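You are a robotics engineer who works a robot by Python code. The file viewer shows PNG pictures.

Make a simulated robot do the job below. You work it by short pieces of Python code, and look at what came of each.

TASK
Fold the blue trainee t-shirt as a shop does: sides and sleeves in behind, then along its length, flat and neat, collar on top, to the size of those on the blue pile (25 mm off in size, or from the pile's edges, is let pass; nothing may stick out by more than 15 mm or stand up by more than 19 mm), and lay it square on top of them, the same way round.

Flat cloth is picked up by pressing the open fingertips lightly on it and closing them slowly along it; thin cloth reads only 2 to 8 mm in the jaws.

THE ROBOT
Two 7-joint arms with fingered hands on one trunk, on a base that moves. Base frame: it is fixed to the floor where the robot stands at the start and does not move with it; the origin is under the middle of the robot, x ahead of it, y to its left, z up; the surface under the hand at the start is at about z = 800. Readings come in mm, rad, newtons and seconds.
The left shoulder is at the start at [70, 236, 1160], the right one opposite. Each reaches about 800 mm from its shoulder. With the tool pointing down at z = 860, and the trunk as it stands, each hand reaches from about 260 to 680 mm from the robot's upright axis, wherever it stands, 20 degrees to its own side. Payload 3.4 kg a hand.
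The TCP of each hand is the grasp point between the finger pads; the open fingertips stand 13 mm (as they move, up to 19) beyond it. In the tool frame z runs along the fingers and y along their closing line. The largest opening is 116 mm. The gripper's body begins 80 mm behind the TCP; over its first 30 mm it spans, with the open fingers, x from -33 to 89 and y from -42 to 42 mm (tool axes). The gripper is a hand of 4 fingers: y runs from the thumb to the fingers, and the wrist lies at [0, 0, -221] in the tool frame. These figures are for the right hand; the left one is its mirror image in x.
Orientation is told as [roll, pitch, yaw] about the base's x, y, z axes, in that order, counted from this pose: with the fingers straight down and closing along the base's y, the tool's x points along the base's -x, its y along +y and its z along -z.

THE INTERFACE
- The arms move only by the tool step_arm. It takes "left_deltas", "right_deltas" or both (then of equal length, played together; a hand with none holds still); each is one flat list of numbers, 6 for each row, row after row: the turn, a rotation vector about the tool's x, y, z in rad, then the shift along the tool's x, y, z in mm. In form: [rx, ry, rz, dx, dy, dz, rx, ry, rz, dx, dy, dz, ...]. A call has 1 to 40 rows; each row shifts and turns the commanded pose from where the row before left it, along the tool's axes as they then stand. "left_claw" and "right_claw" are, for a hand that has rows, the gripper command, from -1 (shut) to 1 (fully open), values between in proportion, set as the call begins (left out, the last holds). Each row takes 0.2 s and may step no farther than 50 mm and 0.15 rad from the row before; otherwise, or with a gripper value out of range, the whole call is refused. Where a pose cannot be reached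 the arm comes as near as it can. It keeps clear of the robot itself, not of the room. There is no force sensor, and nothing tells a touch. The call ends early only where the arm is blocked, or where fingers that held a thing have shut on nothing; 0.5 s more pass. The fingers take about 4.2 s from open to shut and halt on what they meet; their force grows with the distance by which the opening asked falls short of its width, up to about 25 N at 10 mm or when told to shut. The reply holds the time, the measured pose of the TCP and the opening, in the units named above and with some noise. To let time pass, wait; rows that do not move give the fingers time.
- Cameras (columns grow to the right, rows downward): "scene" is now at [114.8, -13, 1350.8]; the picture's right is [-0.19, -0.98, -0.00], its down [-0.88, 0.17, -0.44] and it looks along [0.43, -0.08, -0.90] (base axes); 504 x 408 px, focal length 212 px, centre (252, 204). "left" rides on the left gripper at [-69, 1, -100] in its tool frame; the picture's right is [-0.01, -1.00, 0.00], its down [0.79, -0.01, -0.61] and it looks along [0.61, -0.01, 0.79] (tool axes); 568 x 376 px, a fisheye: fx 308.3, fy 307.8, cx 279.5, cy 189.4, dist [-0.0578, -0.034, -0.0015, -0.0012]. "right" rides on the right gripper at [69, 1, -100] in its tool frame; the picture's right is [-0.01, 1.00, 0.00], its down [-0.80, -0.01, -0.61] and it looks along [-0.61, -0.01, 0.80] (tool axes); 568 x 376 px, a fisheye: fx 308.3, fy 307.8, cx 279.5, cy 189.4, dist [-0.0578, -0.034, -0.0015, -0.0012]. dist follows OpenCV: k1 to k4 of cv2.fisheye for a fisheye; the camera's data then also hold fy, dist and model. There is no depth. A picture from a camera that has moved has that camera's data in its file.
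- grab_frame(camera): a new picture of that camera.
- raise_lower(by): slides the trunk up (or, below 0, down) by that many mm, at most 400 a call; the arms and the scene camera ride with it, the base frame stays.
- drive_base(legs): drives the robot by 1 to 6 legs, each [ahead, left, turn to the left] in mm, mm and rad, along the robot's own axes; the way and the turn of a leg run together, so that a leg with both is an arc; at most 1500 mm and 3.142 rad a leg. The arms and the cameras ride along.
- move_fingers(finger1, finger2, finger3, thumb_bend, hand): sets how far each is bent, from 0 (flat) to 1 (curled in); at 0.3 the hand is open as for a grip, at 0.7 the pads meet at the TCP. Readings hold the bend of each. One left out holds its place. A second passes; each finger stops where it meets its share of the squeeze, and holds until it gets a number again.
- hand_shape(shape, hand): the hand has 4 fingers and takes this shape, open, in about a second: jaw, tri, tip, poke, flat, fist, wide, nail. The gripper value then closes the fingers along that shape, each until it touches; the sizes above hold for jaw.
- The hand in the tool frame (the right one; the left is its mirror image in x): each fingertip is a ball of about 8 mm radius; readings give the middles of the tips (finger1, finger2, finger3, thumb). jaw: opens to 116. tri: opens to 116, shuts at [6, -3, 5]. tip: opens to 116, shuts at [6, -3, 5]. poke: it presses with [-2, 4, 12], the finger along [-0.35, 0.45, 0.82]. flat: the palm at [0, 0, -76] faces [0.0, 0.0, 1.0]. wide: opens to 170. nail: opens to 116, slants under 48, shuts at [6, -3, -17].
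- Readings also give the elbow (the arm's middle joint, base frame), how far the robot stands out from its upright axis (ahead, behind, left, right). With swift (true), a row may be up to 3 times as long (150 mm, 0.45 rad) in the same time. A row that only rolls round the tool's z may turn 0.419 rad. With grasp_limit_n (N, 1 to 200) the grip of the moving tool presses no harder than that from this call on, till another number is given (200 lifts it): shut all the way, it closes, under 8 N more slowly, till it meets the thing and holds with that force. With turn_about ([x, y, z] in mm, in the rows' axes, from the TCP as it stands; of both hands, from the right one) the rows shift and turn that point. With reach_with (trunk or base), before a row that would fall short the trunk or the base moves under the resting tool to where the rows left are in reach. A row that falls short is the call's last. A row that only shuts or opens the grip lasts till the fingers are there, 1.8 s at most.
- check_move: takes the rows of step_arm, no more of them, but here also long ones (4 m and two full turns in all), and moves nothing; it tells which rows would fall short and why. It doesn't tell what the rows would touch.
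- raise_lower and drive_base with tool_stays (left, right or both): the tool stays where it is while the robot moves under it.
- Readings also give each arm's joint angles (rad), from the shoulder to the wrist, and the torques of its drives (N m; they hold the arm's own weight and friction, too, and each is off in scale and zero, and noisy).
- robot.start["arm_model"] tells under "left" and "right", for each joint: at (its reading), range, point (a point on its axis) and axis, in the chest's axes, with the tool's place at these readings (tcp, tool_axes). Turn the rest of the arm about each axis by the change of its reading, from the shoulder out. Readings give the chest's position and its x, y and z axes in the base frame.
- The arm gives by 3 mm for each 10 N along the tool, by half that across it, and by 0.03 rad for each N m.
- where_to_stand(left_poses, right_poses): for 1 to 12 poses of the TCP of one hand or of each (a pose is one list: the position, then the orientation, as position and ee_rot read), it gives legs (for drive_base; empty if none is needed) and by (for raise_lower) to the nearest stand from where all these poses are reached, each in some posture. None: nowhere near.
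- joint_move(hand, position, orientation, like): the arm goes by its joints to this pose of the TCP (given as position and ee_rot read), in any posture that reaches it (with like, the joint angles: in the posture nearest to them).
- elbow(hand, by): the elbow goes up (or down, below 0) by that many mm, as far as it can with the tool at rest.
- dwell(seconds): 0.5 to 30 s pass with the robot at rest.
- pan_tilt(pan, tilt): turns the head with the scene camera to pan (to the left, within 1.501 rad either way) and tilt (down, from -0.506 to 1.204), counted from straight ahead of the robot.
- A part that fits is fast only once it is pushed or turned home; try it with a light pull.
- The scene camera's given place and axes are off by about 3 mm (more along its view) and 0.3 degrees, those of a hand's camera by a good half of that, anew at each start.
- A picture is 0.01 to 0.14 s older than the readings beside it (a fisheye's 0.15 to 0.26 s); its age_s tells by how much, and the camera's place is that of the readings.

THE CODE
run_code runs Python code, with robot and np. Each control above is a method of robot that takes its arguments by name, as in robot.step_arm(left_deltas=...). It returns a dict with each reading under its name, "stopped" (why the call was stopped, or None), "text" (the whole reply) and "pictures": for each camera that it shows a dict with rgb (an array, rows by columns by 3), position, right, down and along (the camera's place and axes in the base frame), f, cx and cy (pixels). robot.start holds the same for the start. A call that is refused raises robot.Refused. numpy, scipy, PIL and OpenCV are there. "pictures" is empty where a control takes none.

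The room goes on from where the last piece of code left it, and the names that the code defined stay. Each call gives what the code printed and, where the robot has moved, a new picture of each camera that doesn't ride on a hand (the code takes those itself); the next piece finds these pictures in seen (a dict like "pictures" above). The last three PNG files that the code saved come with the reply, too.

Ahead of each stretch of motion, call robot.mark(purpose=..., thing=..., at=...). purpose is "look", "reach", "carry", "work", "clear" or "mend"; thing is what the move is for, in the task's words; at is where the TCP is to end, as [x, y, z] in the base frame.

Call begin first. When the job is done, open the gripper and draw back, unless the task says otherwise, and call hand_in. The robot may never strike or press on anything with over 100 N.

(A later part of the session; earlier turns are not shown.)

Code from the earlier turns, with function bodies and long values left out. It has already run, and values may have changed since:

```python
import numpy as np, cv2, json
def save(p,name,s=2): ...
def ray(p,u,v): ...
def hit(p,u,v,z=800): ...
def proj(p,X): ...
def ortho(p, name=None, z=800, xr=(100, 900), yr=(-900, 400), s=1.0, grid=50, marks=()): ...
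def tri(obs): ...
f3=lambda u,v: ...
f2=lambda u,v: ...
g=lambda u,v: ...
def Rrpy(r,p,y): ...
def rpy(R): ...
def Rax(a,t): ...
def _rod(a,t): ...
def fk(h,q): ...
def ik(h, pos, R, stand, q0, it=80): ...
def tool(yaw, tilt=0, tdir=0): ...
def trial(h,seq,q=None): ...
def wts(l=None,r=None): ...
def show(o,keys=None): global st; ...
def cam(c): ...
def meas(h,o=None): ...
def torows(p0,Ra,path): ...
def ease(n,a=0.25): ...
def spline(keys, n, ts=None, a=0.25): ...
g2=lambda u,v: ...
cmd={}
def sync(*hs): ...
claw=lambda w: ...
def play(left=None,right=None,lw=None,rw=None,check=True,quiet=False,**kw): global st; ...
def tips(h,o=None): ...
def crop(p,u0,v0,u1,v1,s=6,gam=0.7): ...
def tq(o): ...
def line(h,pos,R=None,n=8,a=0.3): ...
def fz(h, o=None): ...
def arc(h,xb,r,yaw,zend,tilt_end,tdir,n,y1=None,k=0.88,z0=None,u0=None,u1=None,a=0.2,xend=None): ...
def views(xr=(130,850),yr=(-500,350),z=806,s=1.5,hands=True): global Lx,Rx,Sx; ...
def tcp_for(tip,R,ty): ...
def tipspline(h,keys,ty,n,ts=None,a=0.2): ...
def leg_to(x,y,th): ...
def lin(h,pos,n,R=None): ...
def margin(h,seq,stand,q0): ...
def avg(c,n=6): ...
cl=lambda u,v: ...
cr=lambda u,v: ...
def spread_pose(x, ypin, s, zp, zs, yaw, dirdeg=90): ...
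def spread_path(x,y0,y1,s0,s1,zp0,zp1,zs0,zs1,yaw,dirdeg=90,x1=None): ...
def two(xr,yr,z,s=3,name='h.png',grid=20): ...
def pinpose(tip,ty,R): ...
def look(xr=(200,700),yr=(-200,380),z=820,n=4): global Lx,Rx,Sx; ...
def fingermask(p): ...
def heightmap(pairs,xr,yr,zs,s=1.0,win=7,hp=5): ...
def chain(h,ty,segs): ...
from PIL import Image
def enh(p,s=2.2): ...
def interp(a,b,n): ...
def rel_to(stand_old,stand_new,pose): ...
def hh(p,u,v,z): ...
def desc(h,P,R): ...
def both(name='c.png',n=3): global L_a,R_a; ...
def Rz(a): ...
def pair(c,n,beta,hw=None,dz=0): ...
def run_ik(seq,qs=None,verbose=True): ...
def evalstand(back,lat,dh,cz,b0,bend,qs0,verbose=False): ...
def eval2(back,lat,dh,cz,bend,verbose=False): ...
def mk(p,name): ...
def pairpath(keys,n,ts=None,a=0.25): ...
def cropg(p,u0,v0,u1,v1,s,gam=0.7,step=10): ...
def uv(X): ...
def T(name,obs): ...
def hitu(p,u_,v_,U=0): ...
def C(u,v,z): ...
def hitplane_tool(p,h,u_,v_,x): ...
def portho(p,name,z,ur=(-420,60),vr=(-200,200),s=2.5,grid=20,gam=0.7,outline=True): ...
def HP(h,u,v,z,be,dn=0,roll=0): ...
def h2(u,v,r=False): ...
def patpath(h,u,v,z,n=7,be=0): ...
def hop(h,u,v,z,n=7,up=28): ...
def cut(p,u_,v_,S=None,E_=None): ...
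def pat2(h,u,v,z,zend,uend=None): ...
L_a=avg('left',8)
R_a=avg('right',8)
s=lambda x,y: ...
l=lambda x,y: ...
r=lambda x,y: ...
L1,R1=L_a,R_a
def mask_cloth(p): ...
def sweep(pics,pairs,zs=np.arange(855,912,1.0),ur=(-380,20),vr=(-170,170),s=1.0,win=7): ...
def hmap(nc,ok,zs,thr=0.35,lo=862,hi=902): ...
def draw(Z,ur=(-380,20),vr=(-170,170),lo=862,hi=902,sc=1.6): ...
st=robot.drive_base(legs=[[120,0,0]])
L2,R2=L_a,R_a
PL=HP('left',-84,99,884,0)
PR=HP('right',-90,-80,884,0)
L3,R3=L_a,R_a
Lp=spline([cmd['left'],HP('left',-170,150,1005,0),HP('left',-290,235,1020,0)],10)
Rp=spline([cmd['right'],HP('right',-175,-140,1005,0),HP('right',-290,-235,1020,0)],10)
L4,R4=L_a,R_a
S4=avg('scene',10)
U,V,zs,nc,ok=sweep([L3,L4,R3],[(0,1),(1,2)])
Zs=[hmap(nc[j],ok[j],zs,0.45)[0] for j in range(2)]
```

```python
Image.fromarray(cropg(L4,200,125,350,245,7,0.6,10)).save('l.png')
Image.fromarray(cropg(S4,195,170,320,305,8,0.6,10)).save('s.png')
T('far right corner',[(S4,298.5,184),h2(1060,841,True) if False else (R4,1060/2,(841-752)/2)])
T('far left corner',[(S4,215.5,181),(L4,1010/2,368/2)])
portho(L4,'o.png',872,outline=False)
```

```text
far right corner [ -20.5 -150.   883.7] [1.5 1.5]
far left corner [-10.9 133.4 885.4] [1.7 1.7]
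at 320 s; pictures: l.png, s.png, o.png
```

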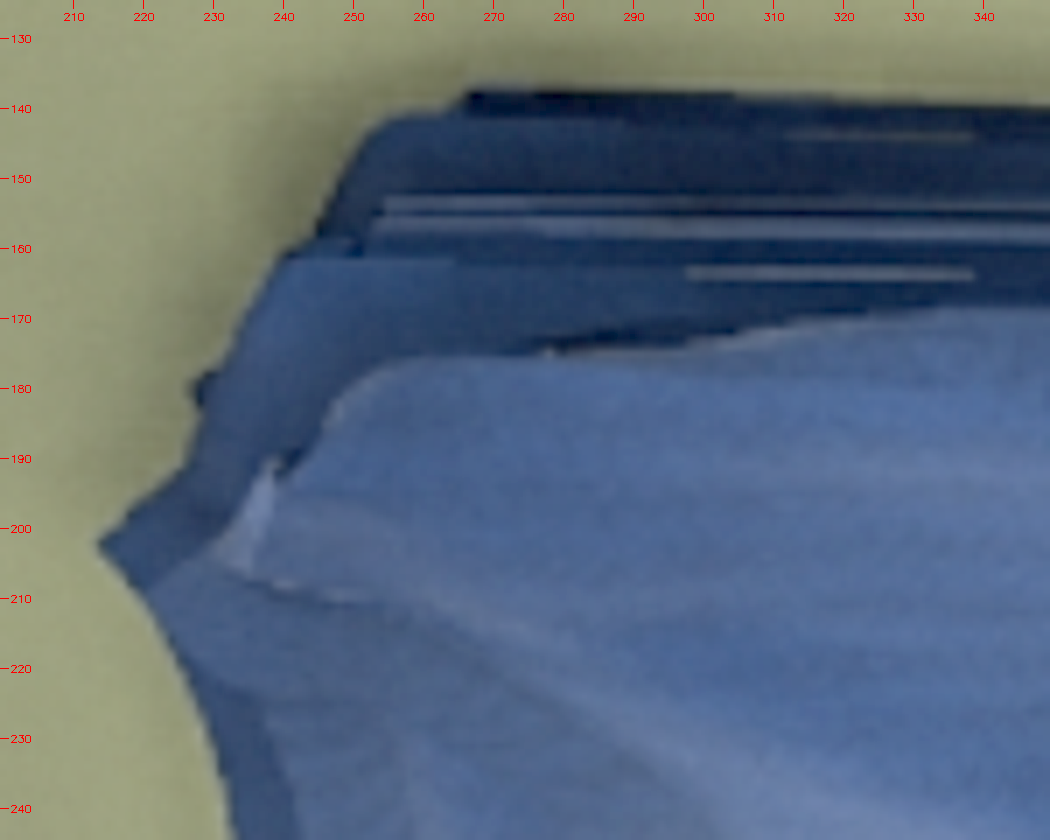

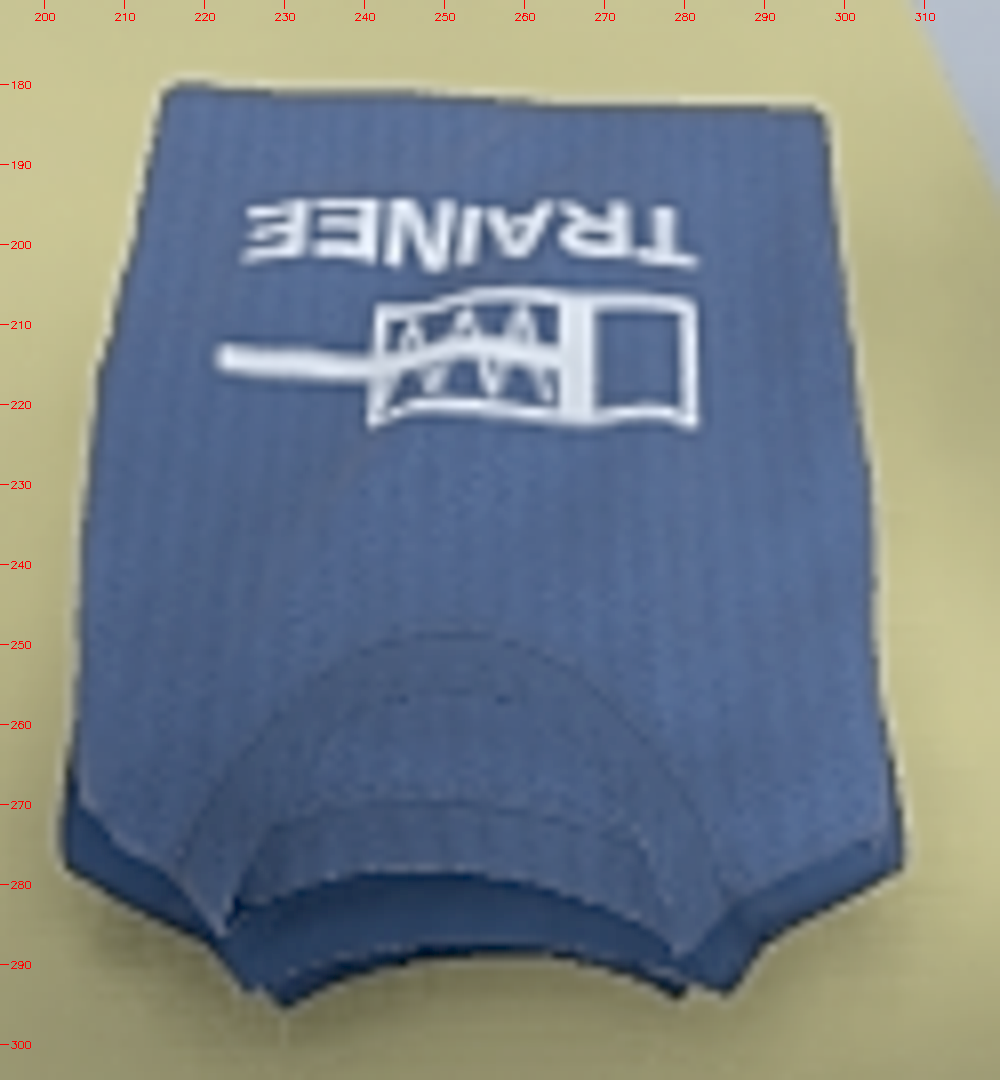

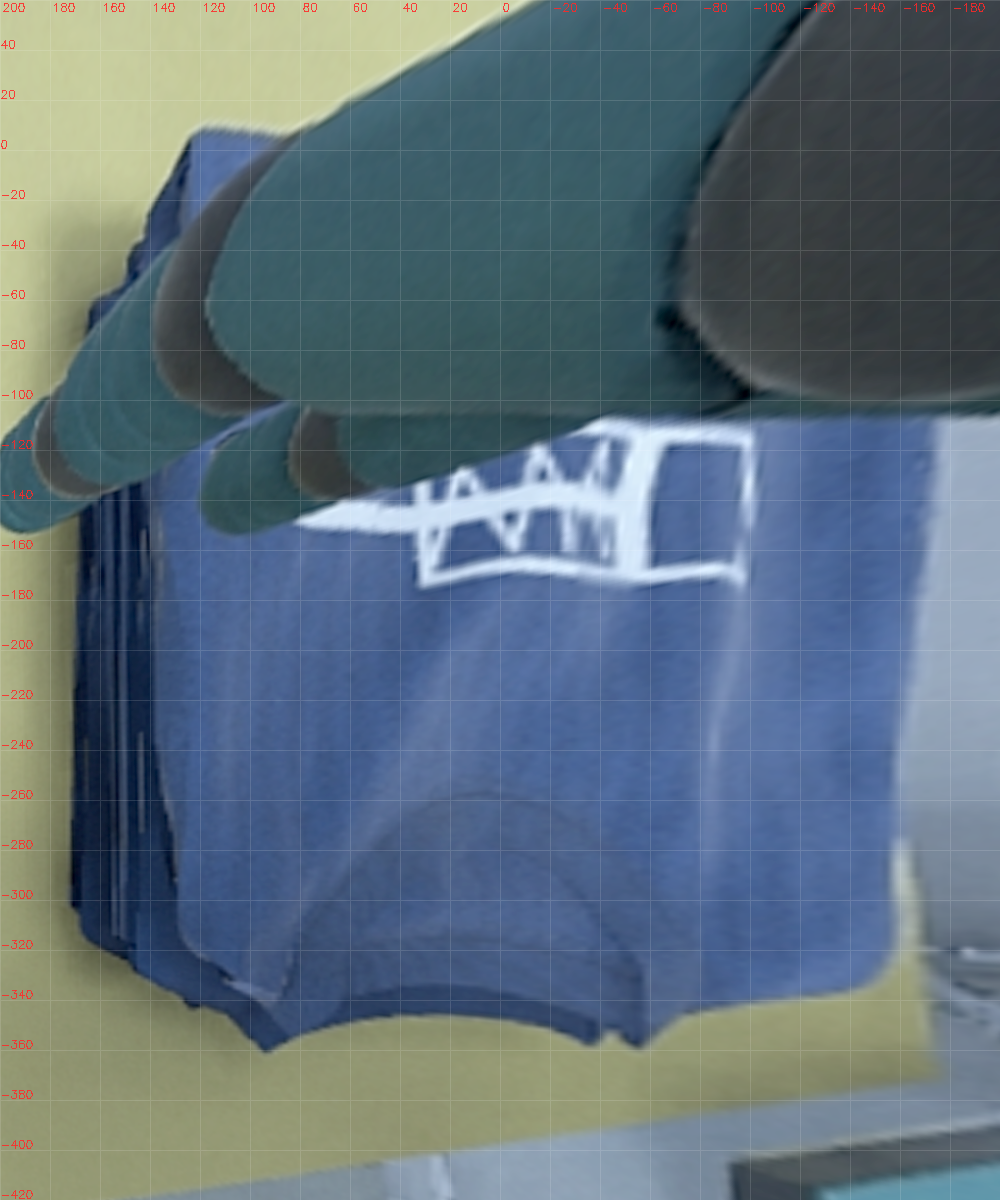

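Request:
hand_in()

```text
Handed in.
```

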